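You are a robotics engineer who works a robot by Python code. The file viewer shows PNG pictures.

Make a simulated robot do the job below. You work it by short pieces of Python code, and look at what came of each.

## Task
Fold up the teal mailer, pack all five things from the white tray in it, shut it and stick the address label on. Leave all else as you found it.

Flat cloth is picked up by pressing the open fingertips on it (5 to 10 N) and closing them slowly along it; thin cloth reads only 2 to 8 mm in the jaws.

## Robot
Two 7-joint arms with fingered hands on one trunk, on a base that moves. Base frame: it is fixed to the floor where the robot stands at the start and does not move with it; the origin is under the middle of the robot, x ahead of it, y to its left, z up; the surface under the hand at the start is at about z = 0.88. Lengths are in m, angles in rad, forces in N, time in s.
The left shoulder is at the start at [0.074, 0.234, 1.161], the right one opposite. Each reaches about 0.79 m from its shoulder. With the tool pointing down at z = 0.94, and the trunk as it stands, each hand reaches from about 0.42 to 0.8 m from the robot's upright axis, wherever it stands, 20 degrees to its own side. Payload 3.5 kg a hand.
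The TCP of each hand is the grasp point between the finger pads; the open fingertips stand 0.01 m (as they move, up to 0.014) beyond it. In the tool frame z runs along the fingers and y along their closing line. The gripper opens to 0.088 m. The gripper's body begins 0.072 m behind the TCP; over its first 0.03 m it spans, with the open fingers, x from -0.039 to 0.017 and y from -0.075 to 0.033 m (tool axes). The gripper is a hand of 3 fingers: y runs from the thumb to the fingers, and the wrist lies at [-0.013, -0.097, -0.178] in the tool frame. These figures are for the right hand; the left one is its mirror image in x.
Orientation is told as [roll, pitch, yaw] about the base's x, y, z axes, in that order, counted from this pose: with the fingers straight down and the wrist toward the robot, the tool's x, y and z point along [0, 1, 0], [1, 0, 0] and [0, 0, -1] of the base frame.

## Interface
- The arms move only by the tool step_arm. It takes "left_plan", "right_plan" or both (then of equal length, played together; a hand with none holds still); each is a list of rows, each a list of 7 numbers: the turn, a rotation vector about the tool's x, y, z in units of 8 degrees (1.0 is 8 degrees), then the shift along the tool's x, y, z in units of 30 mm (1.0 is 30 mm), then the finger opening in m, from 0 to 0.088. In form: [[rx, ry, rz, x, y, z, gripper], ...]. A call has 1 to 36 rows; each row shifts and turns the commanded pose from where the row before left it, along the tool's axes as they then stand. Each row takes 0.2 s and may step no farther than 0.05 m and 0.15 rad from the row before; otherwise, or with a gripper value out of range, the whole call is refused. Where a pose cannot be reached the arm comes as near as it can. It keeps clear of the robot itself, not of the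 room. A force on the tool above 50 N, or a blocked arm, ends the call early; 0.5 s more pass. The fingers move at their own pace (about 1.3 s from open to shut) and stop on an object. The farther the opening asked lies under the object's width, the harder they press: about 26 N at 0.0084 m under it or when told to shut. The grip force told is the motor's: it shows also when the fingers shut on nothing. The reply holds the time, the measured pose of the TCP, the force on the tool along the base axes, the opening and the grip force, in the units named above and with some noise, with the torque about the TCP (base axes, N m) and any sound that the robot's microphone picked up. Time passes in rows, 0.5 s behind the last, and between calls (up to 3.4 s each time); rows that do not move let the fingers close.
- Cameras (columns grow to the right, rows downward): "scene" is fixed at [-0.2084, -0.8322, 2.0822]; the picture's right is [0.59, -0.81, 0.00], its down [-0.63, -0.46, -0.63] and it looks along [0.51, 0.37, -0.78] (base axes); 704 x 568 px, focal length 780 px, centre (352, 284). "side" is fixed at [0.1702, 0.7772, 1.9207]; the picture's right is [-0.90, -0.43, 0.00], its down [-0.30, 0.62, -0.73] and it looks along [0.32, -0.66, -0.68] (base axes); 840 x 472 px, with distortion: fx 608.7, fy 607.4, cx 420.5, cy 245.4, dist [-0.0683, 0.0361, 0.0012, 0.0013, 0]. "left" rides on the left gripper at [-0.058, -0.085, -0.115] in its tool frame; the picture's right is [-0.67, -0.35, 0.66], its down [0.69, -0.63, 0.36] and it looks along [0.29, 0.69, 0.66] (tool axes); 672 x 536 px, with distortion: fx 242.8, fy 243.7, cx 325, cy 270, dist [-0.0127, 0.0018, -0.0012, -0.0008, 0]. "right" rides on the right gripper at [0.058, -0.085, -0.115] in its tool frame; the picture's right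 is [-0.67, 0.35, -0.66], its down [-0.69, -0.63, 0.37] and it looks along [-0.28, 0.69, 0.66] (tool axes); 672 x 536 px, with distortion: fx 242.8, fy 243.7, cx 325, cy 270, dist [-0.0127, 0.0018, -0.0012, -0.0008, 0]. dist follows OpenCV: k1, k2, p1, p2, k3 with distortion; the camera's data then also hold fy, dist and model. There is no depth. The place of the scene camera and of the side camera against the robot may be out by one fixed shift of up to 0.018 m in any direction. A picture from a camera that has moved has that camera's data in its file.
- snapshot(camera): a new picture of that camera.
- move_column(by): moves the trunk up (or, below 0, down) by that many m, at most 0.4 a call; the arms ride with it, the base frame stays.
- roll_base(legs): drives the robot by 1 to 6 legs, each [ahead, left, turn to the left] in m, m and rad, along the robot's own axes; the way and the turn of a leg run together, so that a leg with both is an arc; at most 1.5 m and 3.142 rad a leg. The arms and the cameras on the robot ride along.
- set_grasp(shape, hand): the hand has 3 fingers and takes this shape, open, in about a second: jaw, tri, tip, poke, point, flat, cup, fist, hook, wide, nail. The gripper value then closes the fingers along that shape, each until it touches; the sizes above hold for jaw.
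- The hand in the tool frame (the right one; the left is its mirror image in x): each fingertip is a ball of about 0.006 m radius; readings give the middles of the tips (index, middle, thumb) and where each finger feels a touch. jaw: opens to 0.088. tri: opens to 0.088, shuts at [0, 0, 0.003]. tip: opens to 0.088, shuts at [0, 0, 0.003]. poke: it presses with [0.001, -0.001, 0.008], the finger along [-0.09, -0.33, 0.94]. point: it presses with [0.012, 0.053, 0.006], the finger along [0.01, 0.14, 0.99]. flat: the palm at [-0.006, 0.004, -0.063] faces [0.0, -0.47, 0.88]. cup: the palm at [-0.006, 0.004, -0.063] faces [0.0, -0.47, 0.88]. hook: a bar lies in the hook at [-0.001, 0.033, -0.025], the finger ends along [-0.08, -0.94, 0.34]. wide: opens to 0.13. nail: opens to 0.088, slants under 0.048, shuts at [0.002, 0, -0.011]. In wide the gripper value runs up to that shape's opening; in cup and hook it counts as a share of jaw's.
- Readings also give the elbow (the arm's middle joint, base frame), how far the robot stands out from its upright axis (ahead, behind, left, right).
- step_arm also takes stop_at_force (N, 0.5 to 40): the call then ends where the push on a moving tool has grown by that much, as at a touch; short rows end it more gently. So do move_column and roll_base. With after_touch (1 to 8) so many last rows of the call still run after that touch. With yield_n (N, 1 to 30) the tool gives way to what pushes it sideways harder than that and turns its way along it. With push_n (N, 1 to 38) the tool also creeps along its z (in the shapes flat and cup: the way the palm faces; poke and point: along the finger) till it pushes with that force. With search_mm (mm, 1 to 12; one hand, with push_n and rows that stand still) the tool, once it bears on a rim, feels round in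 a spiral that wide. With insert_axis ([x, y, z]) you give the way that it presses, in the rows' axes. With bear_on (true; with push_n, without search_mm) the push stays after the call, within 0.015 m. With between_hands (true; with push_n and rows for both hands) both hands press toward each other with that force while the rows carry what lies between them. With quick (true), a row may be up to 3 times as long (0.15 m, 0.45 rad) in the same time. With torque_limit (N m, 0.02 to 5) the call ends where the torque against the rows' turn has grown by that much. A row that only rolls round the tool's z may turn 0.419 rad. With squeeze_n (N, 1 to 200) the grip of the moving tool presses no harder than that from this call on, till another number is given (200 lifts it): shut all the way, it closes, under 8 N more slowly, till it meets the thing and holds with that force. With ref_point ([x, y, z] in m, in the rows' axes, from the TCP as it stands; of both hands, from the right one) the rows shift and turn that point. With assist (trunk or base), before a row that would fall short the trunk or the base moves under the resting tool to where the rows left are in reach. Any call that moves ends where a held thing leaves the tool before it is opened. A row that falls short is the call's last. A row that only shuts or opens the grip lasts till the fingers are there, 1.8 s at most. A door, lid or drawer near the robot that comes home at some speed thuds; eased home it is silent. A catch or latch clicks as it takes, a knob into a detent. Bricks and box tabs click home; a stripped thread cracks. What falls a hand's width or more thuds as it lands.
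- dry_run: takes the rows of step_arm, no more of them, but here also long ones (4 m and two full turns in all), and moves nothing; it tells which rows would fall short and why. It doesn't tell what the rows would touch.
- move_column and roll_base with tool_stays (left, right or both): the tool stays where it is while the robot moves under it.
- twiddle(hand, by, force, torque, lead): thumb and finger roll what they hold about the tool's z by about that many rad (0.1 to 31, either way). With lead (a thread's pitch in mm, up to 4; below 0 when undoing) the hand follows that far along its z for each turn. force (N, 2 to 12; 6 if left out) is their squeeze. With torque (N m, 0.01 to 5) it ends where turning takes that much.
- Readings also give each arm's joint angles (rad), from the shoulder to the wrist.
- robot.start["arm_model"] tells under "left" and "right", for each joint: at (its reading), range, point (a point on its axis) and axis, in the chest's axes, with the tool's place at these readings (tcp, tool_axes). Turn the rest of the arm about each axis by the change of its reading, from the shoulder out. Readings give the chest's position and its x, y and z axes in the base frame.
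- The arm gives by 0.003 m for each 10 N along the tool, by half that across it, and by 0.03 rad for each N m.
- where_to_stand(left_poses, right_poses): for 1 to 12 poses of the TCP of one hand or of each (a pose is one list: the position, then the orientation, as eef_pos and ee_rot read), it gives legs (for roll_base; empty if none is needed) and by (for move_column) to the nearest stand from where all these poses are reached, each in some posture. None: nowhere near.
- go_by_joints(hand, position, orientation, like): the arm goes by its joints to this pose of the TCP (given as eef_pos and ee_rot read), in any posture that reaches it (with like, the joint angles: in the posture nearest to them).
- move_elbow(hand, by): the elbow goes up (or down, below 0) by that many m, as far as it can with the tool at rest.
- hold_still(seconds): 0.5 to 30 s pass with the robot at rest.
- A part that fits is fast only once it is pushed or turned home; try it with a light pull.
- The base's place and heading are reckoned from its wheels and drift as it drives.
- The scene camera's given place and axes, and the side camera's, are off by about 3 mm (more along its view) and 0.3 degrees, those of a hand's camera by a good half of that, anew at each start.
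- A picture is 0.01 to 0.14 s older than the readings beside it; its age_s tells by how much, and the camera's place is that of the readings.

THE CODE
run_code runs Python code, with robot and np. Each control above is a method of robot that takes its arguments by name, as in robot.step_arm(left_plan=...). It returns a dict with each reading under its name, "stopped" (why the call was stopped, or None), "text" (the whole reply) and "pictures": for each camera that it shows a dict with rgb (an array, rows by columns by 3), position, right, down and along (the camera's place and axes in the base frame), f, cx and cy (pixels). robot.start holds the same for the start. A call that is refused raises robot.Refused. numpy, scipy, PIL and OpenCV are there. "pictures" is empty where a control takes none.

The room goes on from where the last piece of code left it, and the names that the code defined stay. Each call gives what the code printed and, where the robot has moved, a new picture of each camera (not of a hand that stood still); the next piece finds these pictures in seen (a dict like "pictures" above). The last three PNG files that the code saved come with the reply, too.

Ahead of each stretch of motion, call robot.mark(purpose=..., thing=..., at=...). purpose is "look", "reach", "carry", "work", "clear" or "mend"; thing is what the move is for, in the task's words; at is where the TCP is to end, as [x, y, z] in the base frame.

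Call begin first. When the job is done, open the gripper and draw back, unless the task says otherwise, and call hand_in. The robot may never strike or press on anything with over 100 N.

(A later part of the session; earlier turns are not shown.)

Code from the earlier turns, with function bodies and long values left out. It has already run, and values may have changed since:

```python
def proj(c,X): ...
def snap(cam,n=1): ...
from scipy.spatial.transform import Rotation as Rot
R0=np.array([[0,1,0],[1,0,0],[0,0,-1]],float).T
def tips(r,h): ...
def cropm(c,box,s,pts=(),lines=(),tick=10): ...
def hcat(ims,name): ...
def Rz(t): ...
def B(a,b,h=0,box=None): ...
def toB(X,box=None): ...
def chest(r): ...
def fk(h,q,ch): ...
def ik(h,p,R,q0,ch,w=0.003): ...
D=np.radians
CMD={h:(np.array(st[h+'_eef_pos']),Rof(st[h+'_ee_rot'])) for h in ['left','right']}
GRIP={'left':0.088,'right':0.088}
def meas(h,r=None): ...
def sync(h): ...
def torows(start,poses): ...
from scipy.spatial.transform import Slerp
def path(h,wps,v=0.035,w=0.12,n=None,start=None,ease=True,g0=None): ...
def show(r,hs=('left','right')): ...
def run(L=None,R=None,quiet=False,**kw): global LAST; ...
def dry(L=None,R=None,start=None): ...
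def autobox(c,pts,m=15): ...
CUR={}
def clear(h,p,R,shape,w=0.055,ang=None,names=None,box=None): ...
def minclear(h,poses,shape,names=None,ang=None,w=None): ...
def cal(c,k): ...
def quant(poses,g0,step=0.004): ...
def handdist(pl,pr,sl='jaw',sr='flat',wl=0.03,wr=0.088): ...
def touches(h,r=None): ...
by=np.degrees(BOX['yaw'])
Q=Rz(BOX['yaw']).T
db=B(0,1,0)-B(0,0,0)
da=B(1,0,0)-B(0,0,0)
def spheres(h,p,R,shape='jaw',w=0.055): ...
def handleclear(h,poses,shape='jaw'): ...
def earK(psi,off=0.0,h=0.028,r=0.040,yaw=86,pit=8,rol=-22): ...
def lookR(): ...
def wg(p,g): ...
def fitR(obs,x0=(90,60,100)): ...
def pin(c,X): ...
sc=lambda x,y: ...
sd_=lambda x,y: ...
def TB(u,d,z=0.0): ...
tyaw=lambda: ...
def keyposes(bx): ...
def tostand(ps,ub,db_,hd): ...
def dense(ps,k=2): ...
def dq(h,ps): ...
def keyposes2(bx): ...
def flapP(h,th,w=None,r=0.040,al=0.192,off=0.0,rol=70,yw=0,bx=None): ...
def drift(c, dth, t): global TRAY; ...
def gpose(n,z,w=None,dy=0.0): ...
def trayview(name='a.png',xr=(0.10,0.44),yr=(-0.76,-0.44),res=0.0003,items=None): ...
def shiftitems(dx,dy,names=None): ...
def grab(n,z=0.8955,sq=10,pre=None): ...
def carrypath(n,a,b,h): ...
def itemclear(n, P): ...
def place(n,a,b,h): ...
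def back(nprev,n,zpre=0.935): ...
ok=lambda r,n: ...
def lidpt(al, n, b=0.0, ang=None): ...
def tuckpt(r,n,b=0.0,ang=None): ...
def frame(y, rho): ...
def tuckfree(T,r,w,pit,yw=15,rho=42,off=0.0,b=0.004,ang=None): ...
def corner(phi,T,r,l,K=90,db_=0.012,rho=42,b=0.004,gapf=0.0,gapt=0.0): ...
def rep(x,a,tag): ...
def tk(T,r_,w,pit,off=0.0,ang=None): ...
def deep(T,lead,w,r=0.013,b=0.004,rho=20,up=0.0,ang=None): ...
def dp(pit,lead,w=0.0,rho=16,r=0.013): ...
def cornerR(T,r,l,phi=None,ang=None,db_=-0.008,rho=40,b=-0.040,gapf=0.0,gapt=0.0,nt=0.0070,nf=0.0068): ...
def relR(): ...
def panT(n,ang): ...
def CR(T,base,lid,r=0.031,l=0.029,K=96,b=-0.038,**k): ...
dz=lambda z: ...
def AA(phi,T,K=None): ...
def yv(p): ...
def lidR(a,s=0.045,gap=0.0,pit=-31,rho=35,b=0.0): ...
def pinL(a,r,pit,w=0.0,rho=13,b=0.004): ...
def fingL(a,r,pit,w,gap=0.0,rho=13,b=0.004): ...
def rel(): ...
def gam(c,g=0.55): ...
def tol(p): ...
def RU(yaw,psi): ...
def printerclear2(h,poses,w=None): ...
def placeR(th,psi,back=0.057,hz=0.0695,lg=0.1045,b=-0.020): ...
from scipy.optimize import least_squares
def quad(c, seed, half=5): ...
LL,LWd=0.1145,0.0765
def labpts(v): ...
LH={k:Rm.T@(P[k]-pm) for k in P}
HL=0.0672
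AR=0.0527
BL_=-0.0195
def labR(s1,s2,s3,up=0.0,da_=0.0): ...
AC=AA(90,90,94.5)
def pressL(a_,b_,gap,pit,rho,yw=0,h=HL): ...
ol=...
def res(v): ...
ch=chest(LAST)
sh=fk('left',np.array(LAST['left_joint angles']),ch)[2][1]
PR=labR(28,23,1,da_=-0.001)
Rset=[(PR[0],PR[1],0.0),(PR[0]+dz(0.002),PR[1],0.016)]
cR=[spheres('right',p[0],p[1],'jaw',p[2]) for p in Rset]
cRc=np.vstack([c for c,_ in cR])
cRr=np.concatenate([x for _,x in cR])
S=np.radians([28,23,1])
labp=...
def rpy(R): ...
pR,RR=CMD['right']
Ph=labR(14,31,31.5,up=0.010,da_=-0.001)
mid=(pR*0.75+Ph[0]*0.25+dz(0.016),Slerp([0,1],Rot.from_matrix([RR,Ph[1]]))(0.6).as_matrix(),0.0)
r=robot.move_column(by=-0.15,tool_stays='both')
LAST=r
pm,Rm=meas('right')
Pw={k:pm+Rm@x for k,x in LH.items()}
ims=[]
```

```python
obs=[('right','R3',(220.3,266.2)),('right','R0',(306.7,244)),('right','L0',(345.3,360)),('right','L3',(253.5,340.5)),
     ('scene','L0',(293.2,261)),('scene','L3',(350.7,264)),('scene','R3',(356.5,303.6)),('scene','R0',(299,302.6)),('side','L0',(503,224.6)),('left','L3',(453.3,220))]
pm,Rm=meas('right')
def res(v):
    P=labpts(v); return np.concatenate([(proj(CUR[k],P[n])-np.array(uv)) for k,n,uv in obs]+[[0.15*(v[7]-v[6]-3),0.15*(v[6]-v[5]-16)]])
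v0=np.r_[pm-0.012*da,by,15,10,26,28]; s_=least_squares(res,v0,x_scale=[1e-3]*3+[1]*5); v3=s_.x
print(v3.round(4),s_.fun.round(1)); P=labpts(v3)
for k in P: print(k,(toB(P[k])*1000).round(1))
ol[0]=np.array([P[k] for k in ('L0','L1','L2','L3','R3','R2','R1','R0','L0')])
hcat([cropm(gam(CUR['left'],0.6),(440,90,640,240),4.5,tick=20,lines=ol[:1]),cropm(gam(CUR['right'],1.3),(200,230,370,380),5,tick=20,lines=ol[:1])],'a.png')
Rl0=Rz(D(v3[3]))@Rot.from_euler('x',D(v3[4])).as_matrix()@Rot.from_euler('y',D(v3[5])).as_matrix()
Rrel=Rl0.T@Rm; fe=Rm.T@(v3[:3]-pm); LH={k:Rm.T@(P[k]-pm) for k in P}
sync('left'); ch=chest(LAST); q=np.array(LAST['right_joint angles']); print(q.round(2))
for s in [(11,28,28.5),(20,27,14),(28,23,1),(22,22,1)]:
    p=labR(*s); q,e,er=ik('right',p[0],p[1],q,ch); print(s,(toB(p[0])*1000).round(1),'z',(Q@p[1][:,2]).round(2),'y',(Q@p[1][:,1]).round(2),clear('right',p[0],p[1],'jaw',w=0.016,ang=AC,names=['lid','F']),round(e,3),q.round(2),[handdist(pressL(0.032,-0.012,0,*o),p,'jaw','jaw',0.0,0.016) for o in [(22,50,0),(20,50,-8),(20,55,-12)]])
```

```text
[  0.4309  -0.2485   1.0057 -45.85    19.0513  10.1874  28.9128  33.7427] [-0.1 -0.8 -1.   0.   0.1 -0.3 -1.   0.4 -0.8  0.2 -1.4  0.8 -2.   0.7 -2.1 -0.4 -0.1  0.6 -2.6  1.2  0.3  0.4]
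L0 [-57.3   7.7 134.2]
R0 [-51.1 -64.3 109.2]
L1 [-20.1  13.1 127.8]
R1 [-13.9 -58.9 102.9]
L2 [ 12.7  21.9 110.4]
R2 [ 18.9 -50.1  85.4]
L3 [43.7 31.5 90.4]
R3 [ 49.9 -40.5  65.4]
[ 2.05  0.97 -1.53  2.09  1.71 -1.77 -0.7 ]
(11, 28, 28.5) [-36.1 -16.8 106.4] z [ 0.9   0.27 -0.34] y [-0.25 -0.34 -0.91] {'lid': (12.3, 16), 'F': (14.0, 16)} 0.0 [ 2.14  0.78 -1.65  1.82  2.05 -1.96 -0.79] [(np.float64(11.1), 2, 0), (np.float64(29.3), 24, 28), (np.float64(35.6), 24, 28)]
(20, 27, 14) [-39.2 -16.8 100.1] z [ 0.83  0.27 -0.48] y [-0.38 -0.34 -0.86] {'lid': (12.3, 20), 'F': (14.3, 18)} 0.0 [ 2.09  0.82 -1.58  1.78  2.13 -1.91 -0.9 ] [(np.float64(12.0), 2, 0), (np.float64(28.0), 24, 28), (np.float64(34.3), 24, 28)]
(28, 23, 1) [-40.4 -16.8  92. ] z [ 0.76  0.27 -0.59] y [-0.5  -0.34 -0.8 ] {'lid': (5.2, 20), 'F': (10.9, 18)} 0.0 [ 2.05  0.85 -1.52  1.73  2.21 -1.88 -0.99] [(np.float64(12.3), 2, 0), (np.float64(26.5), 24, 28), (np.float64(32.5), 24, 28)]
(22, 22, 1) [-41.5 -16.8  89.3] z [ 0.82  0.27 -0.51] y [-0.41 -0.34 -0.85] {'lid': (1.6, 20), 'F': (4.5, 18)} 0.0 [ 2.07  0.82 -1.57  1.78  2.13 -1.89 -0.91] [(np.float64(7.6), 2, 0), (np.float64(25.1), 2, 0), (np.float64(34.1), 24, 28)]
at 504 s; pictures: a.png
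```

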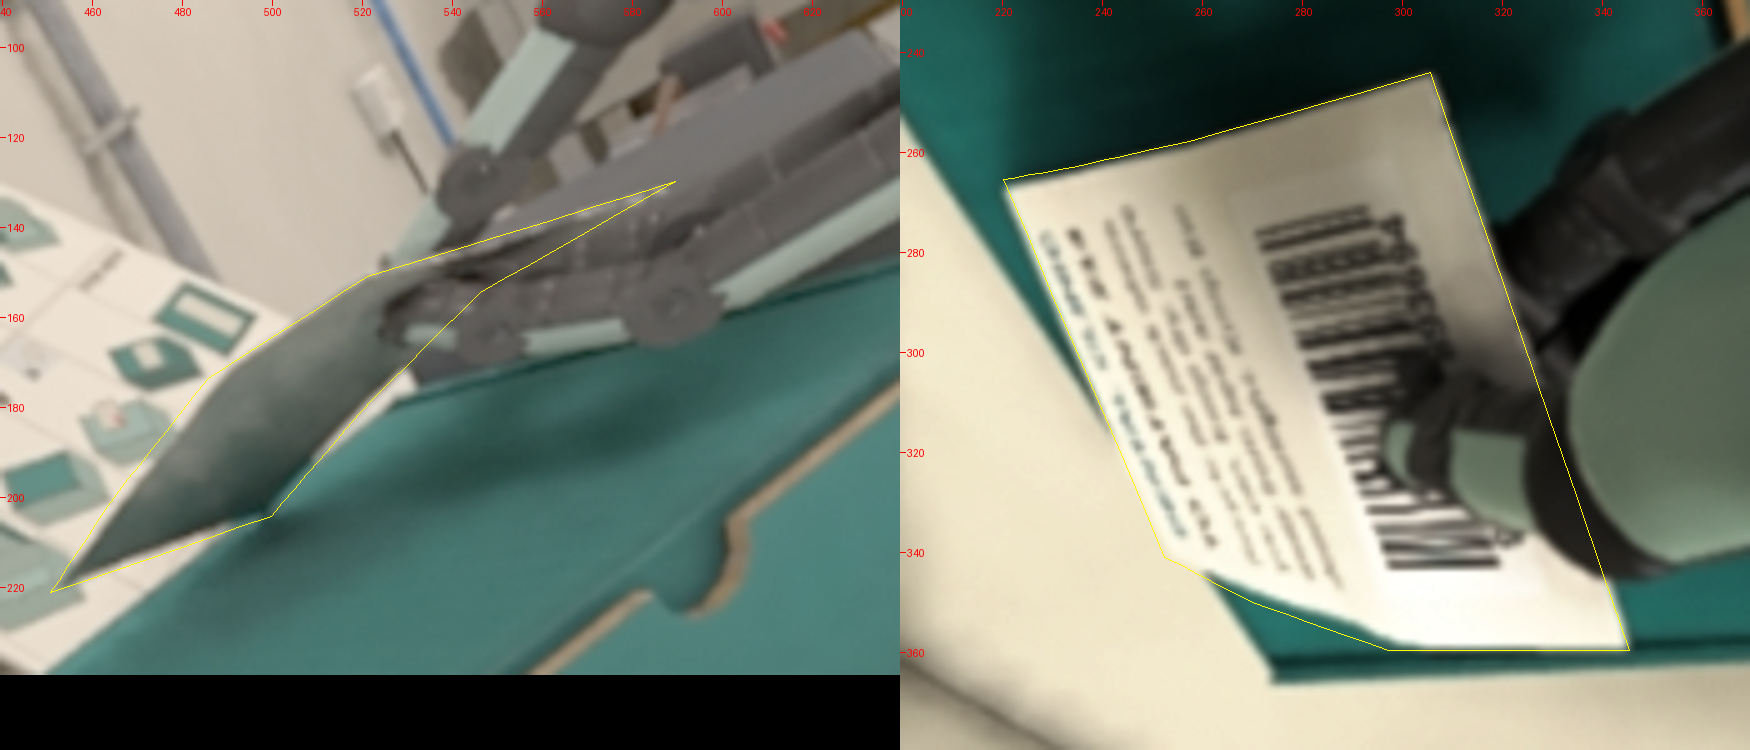

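```python
LO=(20,50,-10)
Ph=labR(12,29,32,up=0.007,da_=-0.002)
pR,RR=CMD['right']
Rs=path('right',[((pR+Ph[0])/2+dz(0.004),Slerp([0,1],Rot.from_matrix([RR,Ph[1]]))(0.5).as_matrix(),0.0),Ph],n=7)
Lh=pressL(0.034,0.040,0.030,*LO)
Ls=quant(path('left',[Lh],v=0.028,w=0.11),GRIP['left'])
Ls=[wg(p,g) for p,g in zip(Ls,np.clip(0.04-0.008*np.arange(1,len(Ls)+1),0,1))]
print(len(Ls),[handdist(p,Rs[min(i,6)],'jaw','jaw',p[2],0.0)[0] for i,p in enumerate(Ls)],minclear('left',Ls,'jaw',names=['F','oL','lid'],ang=AC))
Lp_=pressL(0.032,-0.012,-0.006,*LO)
d_=dry(L=Ls+path('left',[Lp_],start=Lh[:2],g0=0.0,n=5),R=Rs+[labR(20,27,14),labR(28,23,1)])
if 'every row' in d_['text']:
    robot.mark(purpose='carry',thing='address label',at=list(labR(28,23,1)[0]))
    r=run(L=Ls,R=Rs)
    pm,Rm=meas('right'); Pw={k:pm+Rm@x for k,x in LH.items()}
    ol[0]=np.array([Pw[k] for k in ('L0','L1','L2','L3','R3','R2','R1','R0','L0')]); print(r['left_elbow'],r['right_elbow'])
    ims=[]
    for k in ('scene','side','right','left'):
        CUR[k]=cal(snap(k,4),k); bx=autobox(CUR[k],ol,25); ims.append(cropm(CUR[k],bx,800/max(bx[2]-bx[0],bx[3]-bx[1]),lines=ol,tick=10 if k in('scene','side') else 20))
    hcat(ims[:2],'a.png'); hcat(ims[2:],'b.png')
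```

```text
10 [np.float64(205.4), np.float64(187.5), np.float64(163.8), np.float64(140.9), np.float64(119.1), np.float64(99.2), np.float64(82.8), np.float64(70.0), np.float64(64.1), np.float64(62.7)] (31.9, 'lid', 'sphere', 20, 'row', 9)
left hand would fall short: row 10 (row 10: the arm is stretched; short by 0.006 m and 0.017 rad; another posture of the arm reaches the last pose; with assist the robot looks for a place from which the rows are in reach)
left fingertips at the last pose, as now bent (base frame): [[0.497, -0.325, 0.967], [0.508, -0.323, 0.957], [0.477, -0.281, 0.946]]
right fingertips at the last pose, as now bent (base frame): [[0.444, -0.259, 0.969], [0.452, -0.247, 0.97], [0.451, -0.256, 0.977]]
at 504 s; pictures: scene, side
```

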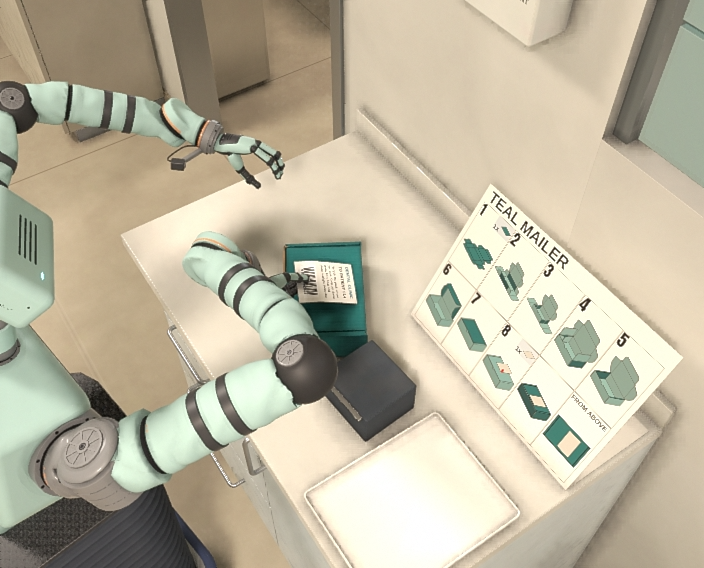

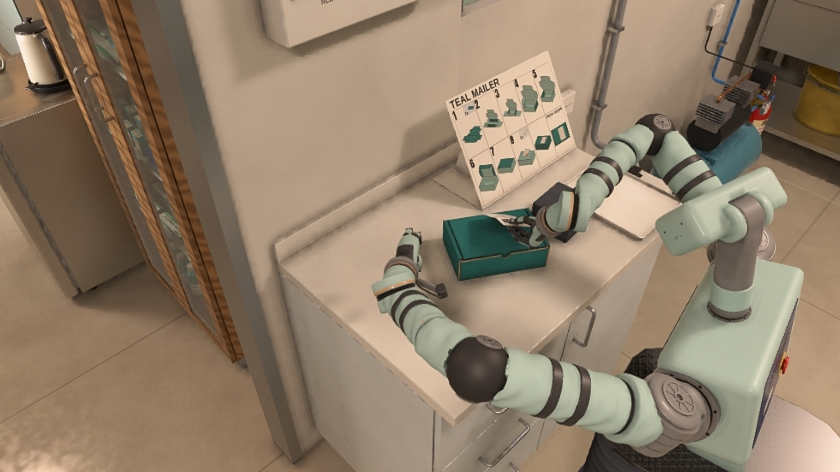

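```python
sh=fk('left',np.array(LAST['left_joint angles']),ch)[2][1]; PRn=labR(28,23,1)
cands=[]
for pit in (15,20,25,30):
  for rho in (30,35,40,45,50):
    for yw in (-25,-20,-15,-10,-5,0):
        p=pressL(0.031,-0.012,0,pit,rho,yw); dw=np.linalg.norm(p[0]+p[1]@np.array([0.013,-0.097,-0.178])-sh)
        if dw<0.562: cands.append((float(handdist(p,PRn,'jaw','jaw',0.0,0.016)[0]),pit,rho,yw,round(dw,3)))
cands.sort(reverse=True); print(cands[:8])
LO=cands[0][1:4]
Lh=pressL(0.029,0.008,0.036,*LO)
Ls=path('left',[(Lh[0]+0.07*db-0.045*da+dz(0.012),Slerp([0,1],Rot.from_matrix([CMD['left'][1],Lh[1]]))(0.7).as_matrix(),0.0),Lh],v=0.028,w=0.11)
Ls=[wg(p,g) for p,g in zip(Ls,np.clip(0.04-0.008*np.arange(1,len(Ls)+1),0,1))]
labh=np.array([B(a_,b_,h_) for a_,h_ in ((-0.05,0.122),(-0.015,0.113),(0.02,0.094),(0.05,0.075)) for b_ in np.linspace(-0.058,0.02,9)])
def lc(p):
    c,rr=spheres('left',p[0],p[1],'jaw',p[2]); return round((np.linalg.norm(c[:,None]-labh[None],axis=2)-rr[:,None]).min()*1000)
print(len(Ls),[float(handdist(p,Rs[min(i,6)],'jaw','jaw',p[2],0.0)[0]) for i,p in enumerate(Ls)],[lc(p) for p in Ls])
Lp_=pressL(0.031,-0.012,-0.006,*LO)
d_=dry(L=Ls+path('left',[Lp_],start=Lh[:2],g0=0.0,n=5),R=Rs+[labR(20,27,14),labR(28,23,1)])
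```

```text
[(22.8, 25, 45, -10, np.float64(0.558)), (22.3, 25, 50, -5, np.float64(0.553)), (22.2, 30, 40, -15, np.float64(0.56)), (21.9, 30, 45, -10, np.float64(0.555)), (21.6, 30, 50, -5, np.float64(0.55)), (20.0, 20, 50, -5, np.float64(0.557)), (18.8, 30, 30, -20, np.float64(0.551)), (18.6, 30, 35, -15, np.float64(0.548))]
11 [205.1, 186.4, 161.7, 137.4, 113.9, 91.5, 70.9, 53.5, 41.2, 38.2, 35.1] [178, 159, 135, 111, 88, 67, 45, 25, 12, 14, 12]
every row is in reach
left fingertips at the last pose, as now bent (base frame): [[0.496, -0.324, 0.967], [0.507, -0.322, 0.959], [0.477, -0.281, 0.942]]
right fingertips at the last pose, as now bent (base frame): [[0.444, -0.259, 0.969], [0.452, -0.247, 0.97], [0.451, -0.256, 0.977]]
at 504 s; pictures: scene, side
```

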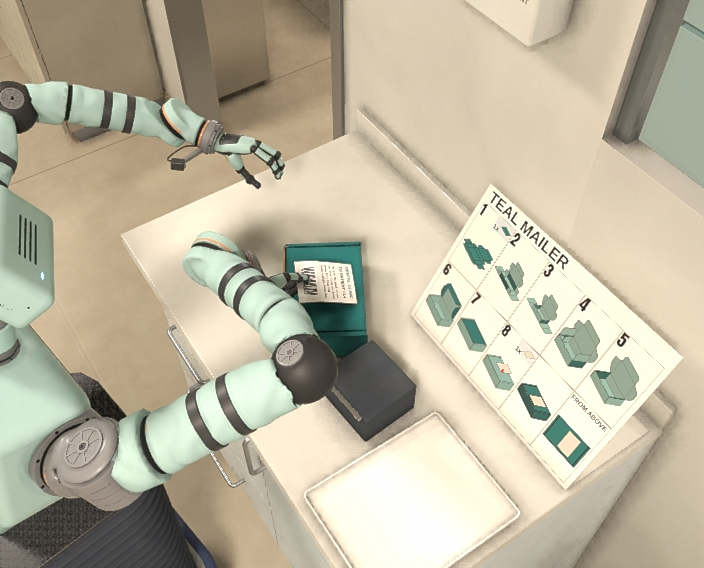

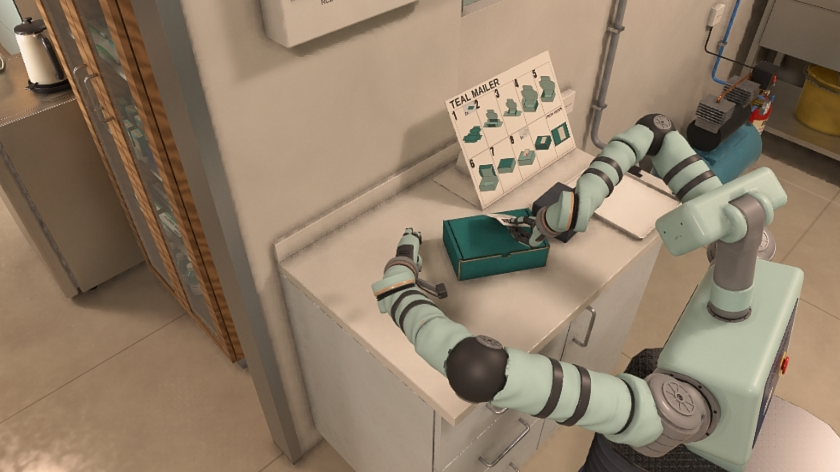

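```python
robot.mark(purpose='carry',thing='address label',at=list(PRn[0]))
r=run(L=Ls,R=Rs)
pm,Rm=meas('right'); Pw={k:pm+Rm@x for k,x in LH.items()}
ol[0]=np.array([Pw[k] for k in ('L0','L1','L2','L3','R3','R2','R1','R0','L0')]); print(r['left_elbow'],r['right_elbow'])
def views(lines,m=25,g=1.0):
    ims=[]
    for k in ('scene','side','right','left'):
        CUR[k]=cal(snap(k,4),k); bx=autobox(CUR[k],ol,m); ims.append(cropm(gam(CUR[k],g),bx,800/max(bx[2]-bx[0],bx[3]-bx[1]),lines=lines,tick=10 if k in('scene','side') else 20))
    hcat(ims[:2],'a.png'); hcat(ims[2:],'b.png')
views(ol)
```

```text
t 506.6 stopped: None
left pos [ 0.5016 -0.2866  0.998 ] box [0.02   0.0023 0.114 ] err [-0.0033 -0.0001 -0.0021] rot err 0.006 F [-0.1, 0.1, -0.4] w 0.0 gf 26.0
right pos [ 0.4498 -0.2565  0.9982] box [-0.0361 -0.0188  0.1142] err [-0.0012 -0.0017 -0.0021] rot err 0.004 F [0.0, 0.3, -0.7] w 0.0001 gf 9.9
  | right_touch: [[0.0064, 0.0028, 0.0024], [-0.0076, -0.0021, 0.0028], [-0.0004, -0.0002, 0.0012]]
  | left joints allow a turn about the tool's z of: [0.349, -0.873]
  | right joints allow a turn about the tool's z of: [4.712, -3.316]
  | stops so far: 2, the hardest at 52 N
[0.3471, 0.0836, 1.1522] [0.2276, -0.4026, 1.2148]
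at 507 s; pictures: scene, right, left, side, a.png, b.png
```

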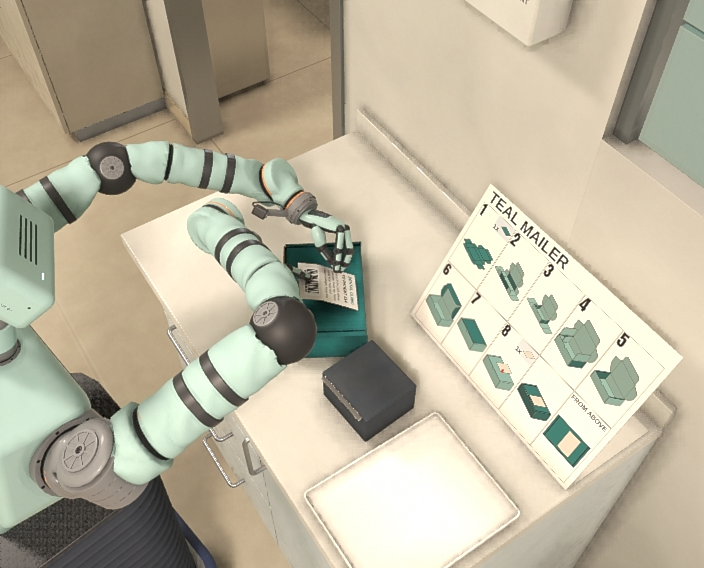

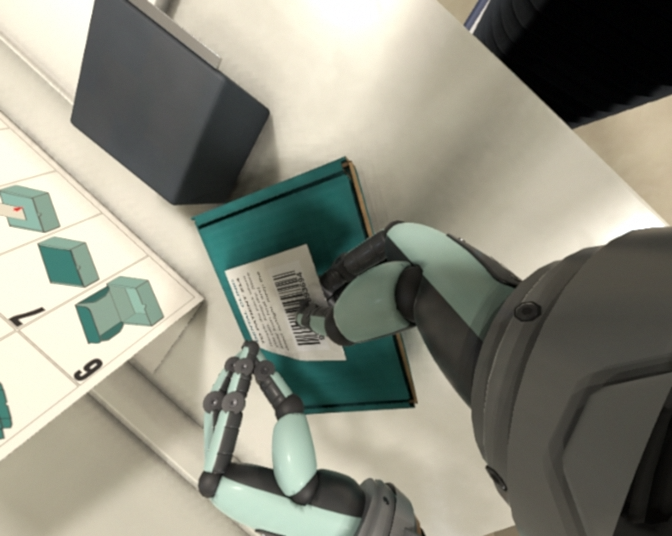

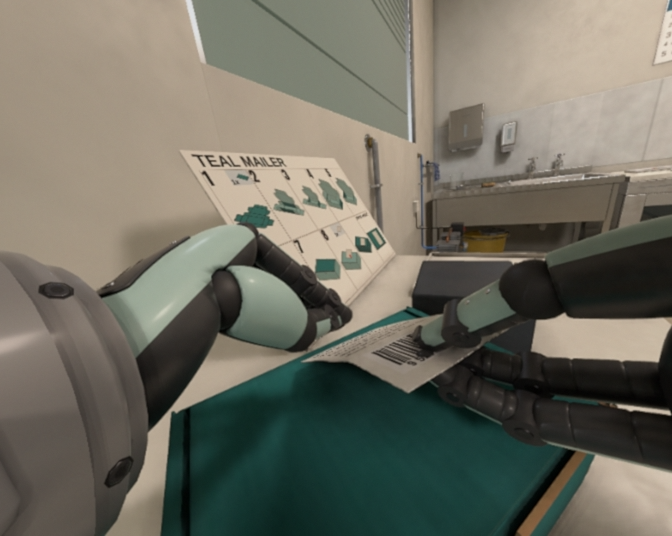

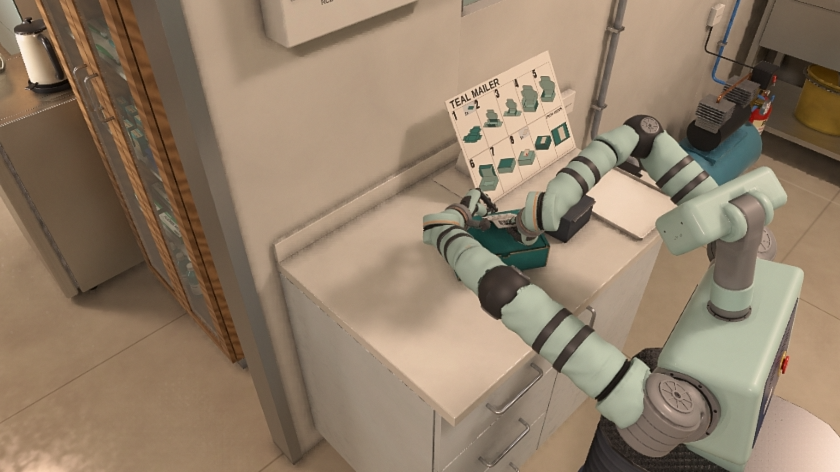

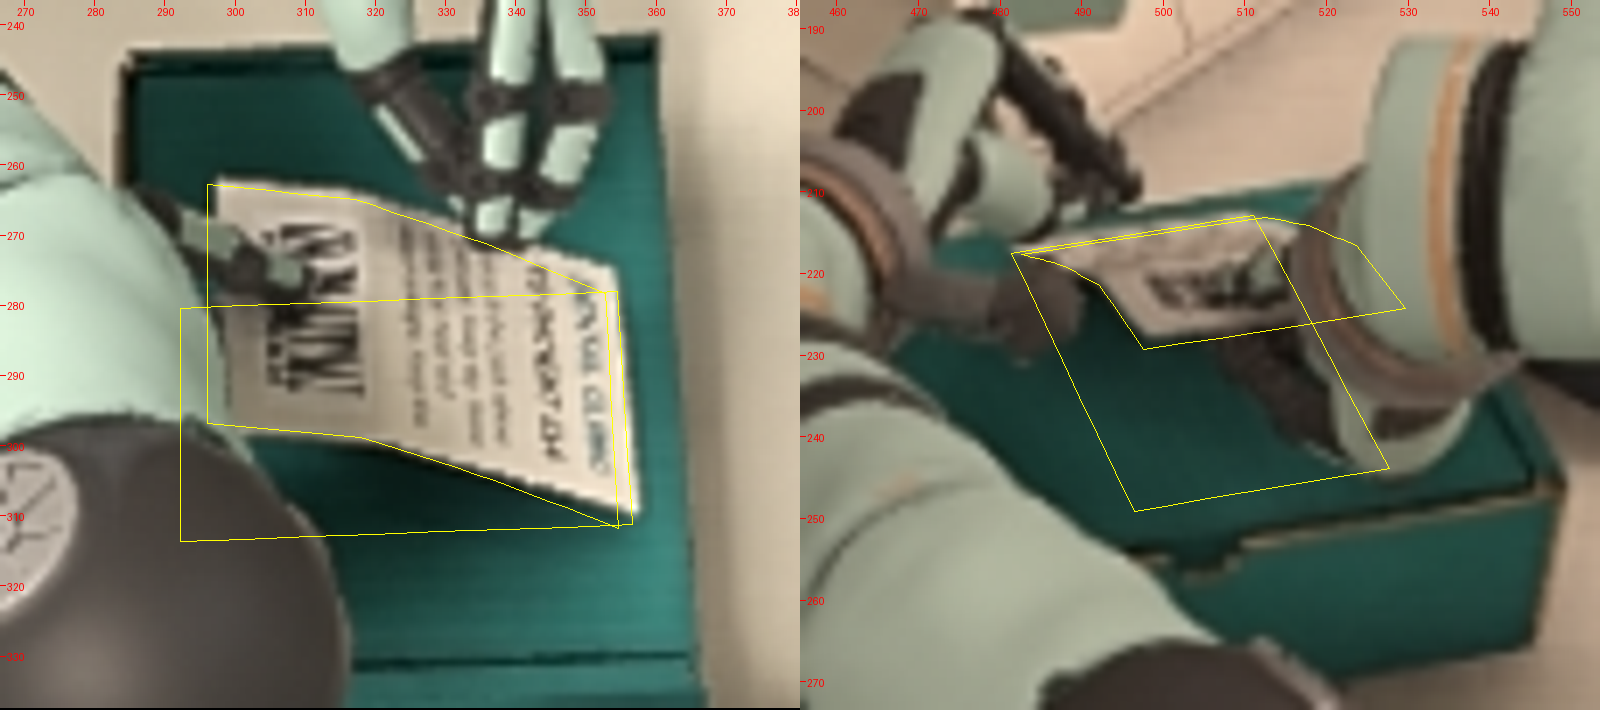

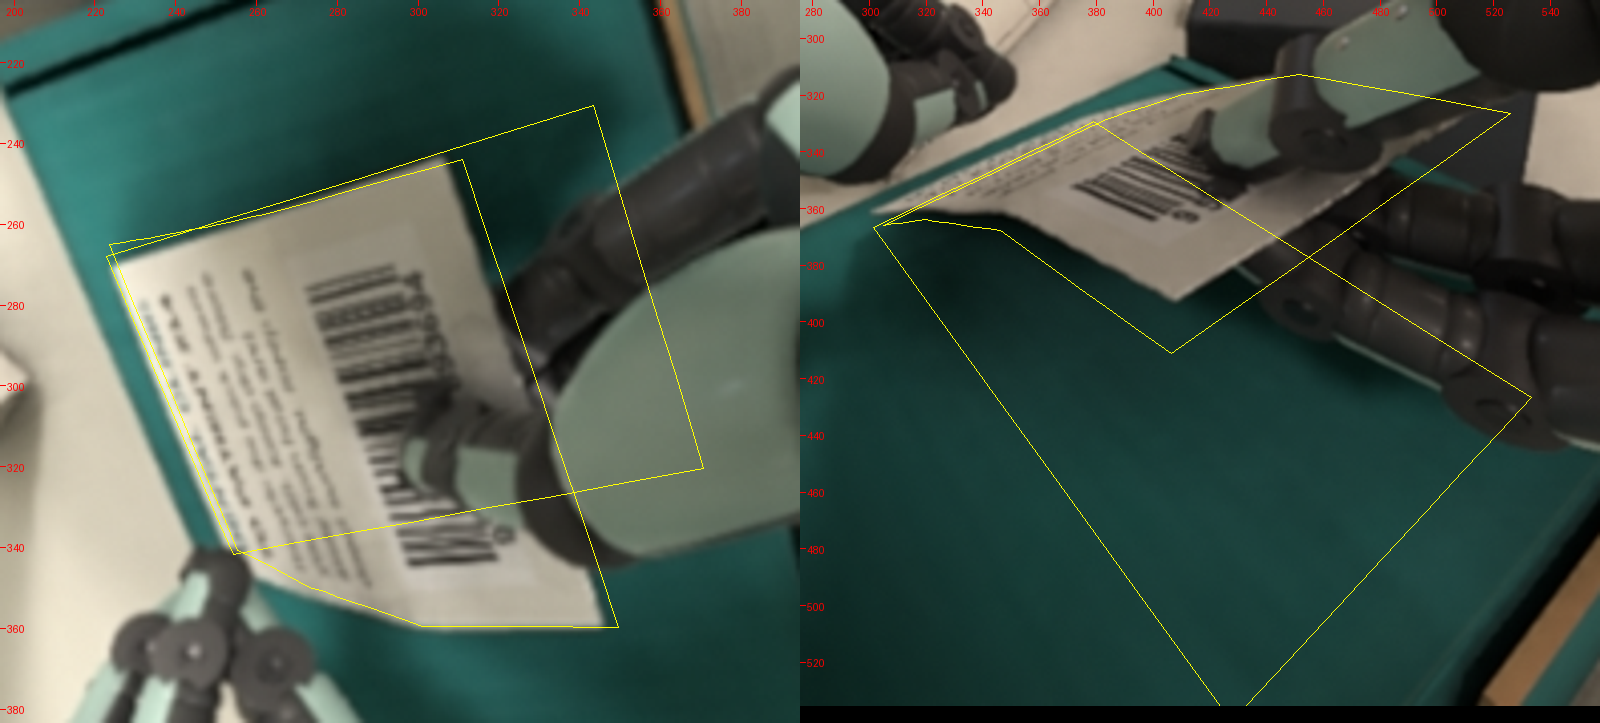

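```python
obs=[('right','R3',(224.5,269.5)),('right','R0',(306.5,243)),('right','L0',(346,360)),
     ('scene','L0',(297.6,261.7)),('scene','L3',(354.4,274.7)),('scene','R3',(357.8,310)),('side','L0',(497.3,228)),('left','L3',(300,361)),('left','L0',(408,392.5))]
pm,Rm=meas('right')
def res(v):
    P=labpts(v); return np.concatenate([(proj(CUR[k],P[n])-np.array(uv))*{'scene':1.5,'side':1.2,'right':0.7,'left':0.3}[k] for k,n,uv in obs]+[[0.15*(v[7]-v[6]-3),0.15*(v[6]-v[5]-16)]])
v0=np.r_[pm-0.012*da,by,0,10,26,28]; s_=least_squares(res,v0,x_scale=[1e-3]*3+[1]*5); v3=s_.x
print(v3.round(4),s_.fun.round(1)); P=labpts(v3)
for k in P: print(k,(toB(P[k])*1000).round(1))
pc,Rc_=CMD['right']
Rl0=Rz(D(v3[3]))@Rot.from_euler('x',D(v3[4])).as_matrix()@Rot.from_euler('y',D(v3[5])).as_matrix()
Rrel=Rl0.T@Rc_; fe=Rc_.T@(v3[:3]-pc)
Rs=[labR(13,29,30,up=0.003),labR(14,28.5,28),labR(18,27.5,21),labR(22,26,13),labR(26,24.5,6),labR(29,22,1)]
print([(toB(p[0])*1000).round(1).tolist() for p in Rs],clear('right',Rs[-1][0],Rs[-1][1],'jaw',w=0.016,ang=AC,names=['lid','F']),[round(Rot.from_matrix(a[1].T@b[1]).magnitude(),3) for a,b in zip([CMD['right']]+Rs[:-1],Rs)])
Lq=path('left',[pressL(0.034,-0.012,0.012,*LO)],n=6)
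print(handdist(Lq[-1],Rs[-1],'jaw','jaw',0.0,0.016))
robot.mark(purpose='carry',thing='address label',at=list(Rs[-1][0]))
r=run(R=Rs+[Rs[-1]],L=[wg(CMD['left'],0.0)]+Lq)
views(ol[1:],g=0.8)
```

```text
[  0.4382  -0.2491   1.0028 -49.8243   5.3485  15.1705  29.7801  31.9412] [-0.7  0.8 -0.1 -0.6 -0.8  0.9 -0.7  0.8 -0.1  0.2 -1.   0.6  1.1 -0.6 -1.   0.1 -0.8  1.1 -0.1 -0.2]
L0 [-49.7  15.  122.4]
R0 [-48.5 -61.2 115.2]
L1 [-12.9  16.5 112.4]
R1 [-11.7 -59.7 105.3]
L2 [20.2 18.8 93.6]
R2 [ 21.4 -57.4  86.4]
L3 [52.6 21.2 73.5]
R3 [ 53.8 -55.   66.3]
[[-38.2, -13.6, 113.8], [-38.9, -13.6, 109.8], [-40.6, -13.6, 106.6], [-42.0, -13.6, 102.3], [-42.5, -13.6, 98.4], [-42.7, -13.6, 94.7]] {'lid': (7.2, 20), 'F': (13.0, 18)} [0.102, 0.017, 0.07, 0.07, 0.07, 0.052]
(np.float64(8.6), 2, 0)
t 509.1 stopped: None
left pos [ 0.4914 -0.3022  0.9736] box [ 0.0257 -0.0155  0.0896] err [-0.0012  0.0008 -0.0025] rot err 0.006 F [-0.7, 0.6, 0.5] w 0.0 gf 26.3
right pos [ 0.4468 -0.2519  0.9775] box [-0.0415 -0.0182  0.0935] err [-0.0028 -0.0038 -0.0012] rot err 0.004 F [0.7, -0.3, -0.1] w 0.0001 gf 10.3
  | right_touch: [[0.0061, 0.0034, 0.0031], [-0.0068, -0.0023, 0.0026], [-0.0006, 0.0004, 0.0033]]
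  | left joints allow a turn about the tool's z of: [0.349, -0.698]
  | right joints allow a turn about the tool's z of: [4.712, -2.967]
  | stops so far: 2, the hardest at 52 N
at 509 s; pictures: scene, right, left, side, a.png, b.png
```

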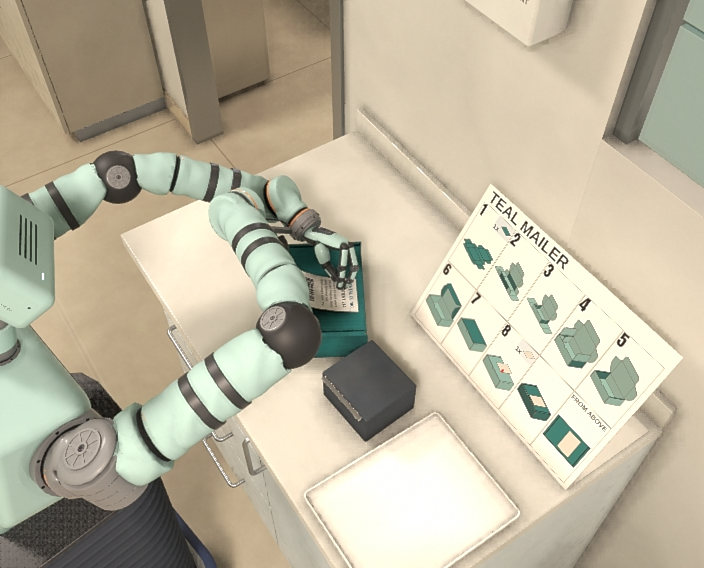

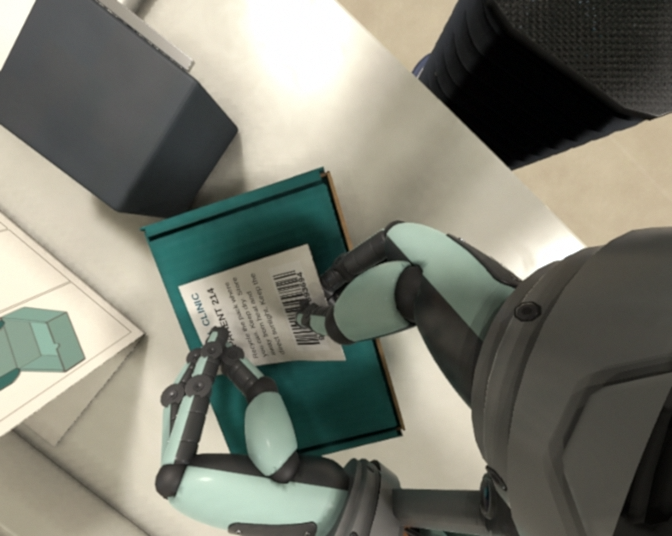

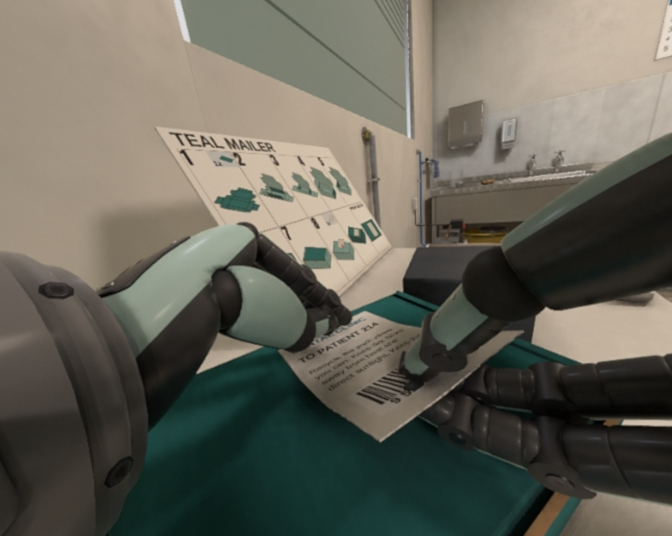

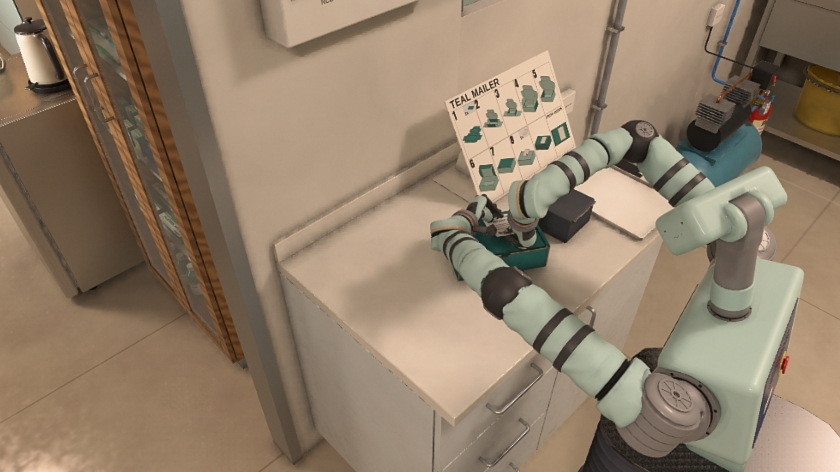

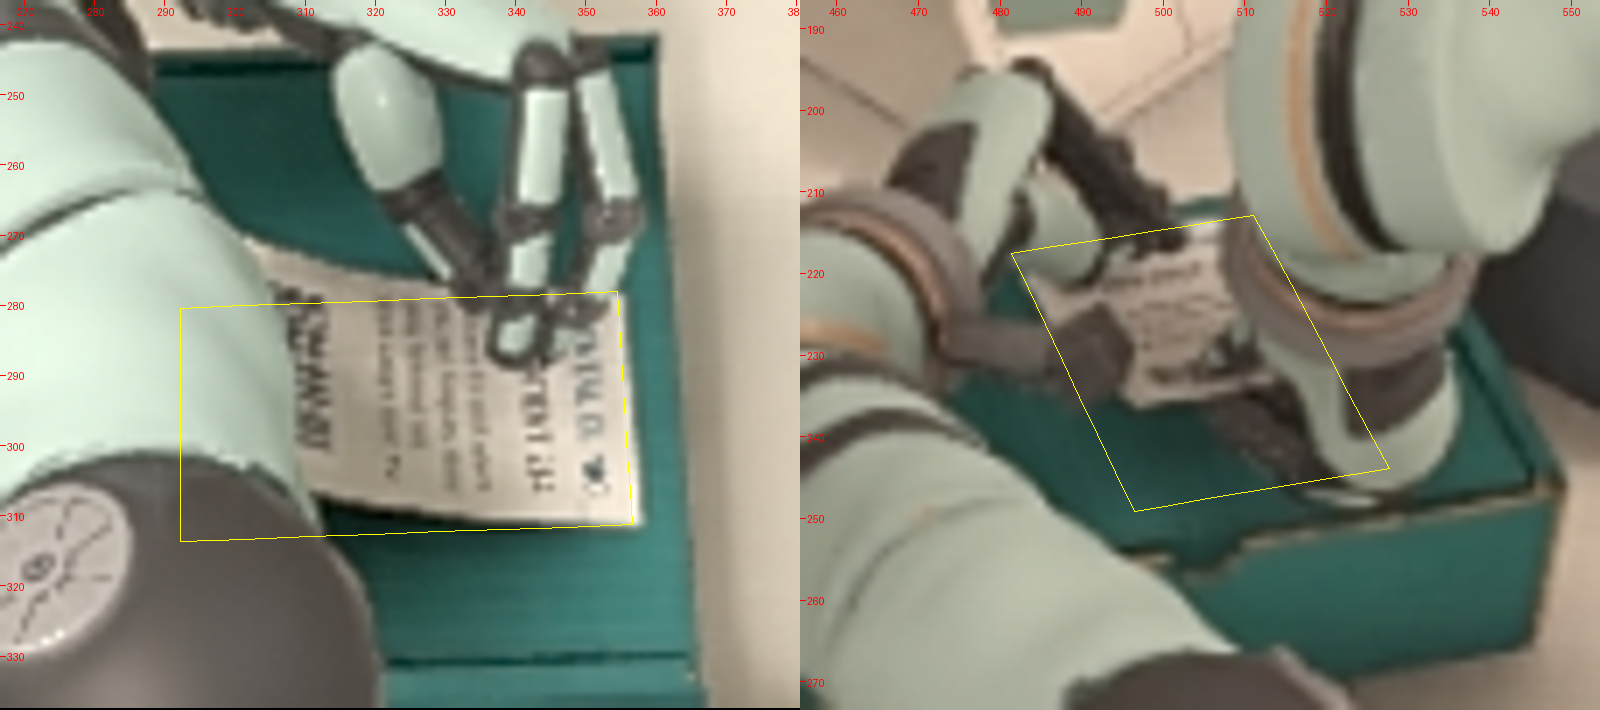

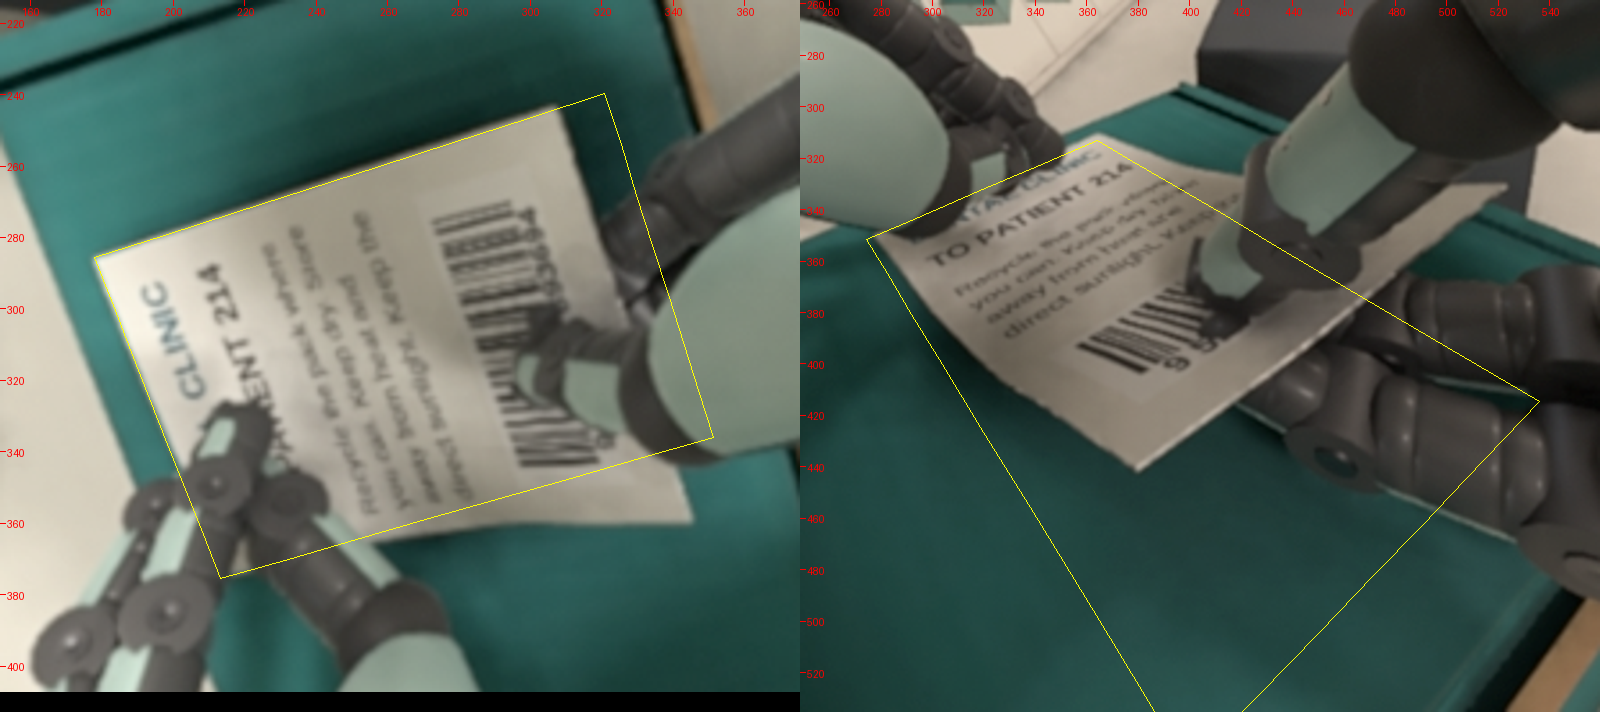

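```python
pL,RL=CMD['left']; pR,RR=CMD['right']
Lq=[(pL-dz(z_)+0.001*da,RL,0.0) for z_ in (0.005,0.009,0.012,0.015,0.018,0.021)]
print([handdist(p,(meas('right')),'jaw','jaw',0.0,0.0) for p in Lq[::2]])
robot.mark(purpose='work',thing='address label',at=list(Lq[3][0]))
r=run(L=Lq,stop_at_force=7)
print(touches('left'),(toB(tips(r,'left'))*1000).round(1),Q@np.array(r['left_ft_force']),Q@np.array(r['right_ft_force']))
views(ol[1:],g=0.8)
```

```text
[(np.float64(14.4), 2, 0), (np.float64(18.3), 2, 0), (np.float64(22.0), 2, 0)]
t 510.8 stopped: stopped in row 6 (left hand): the force on the tool changed by as much as was asked; the commanded pose now lies on the row's line, as far along as the tool got
left pos [ 0.4927 -0.3036  0.962 ] box [ 0.0276 -0.0154  0.078 ] err [0. 0. 0.] rot err 0.0 F [0.3, -0.4, 2.9] w 0.0 gf 25.6
right pos [ 0.4474 -0.2513  0.9761] box [-0.0416 -0.0174  0.0921] err [-0.0022 -0.0032 -0.0026] rot err 0.004 F [0.1, 1.6, -0.5] w 0.0001 gf 10.6
  | right_touch: [[0.0061, 0.003, 0.0029], [-0.0067, -0.0012, 0.0022], [0.0004, -0.0005, 0.0023]]
  | left joints allow a turn about the tool's z of: [0.175, -0.698]
  | stops so far: 2, the hardest at 52 N
  | stopped in row 6 (left hand): the force on the tool changed by as much as was asked; the commanded pose now lies on the row's line, as far along as the tool got
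[] [[ 23.1 -19.1  79. ]
 [ 33.1 -10.3  70.5]
 [ 29.1 -14.7  76.9]] [ 0.4996 -0.0209  2.9   ] [-1.1755  1.09   -0.5   ]
at 511 s; pictures: scene, left, side, a.png, b.png
```

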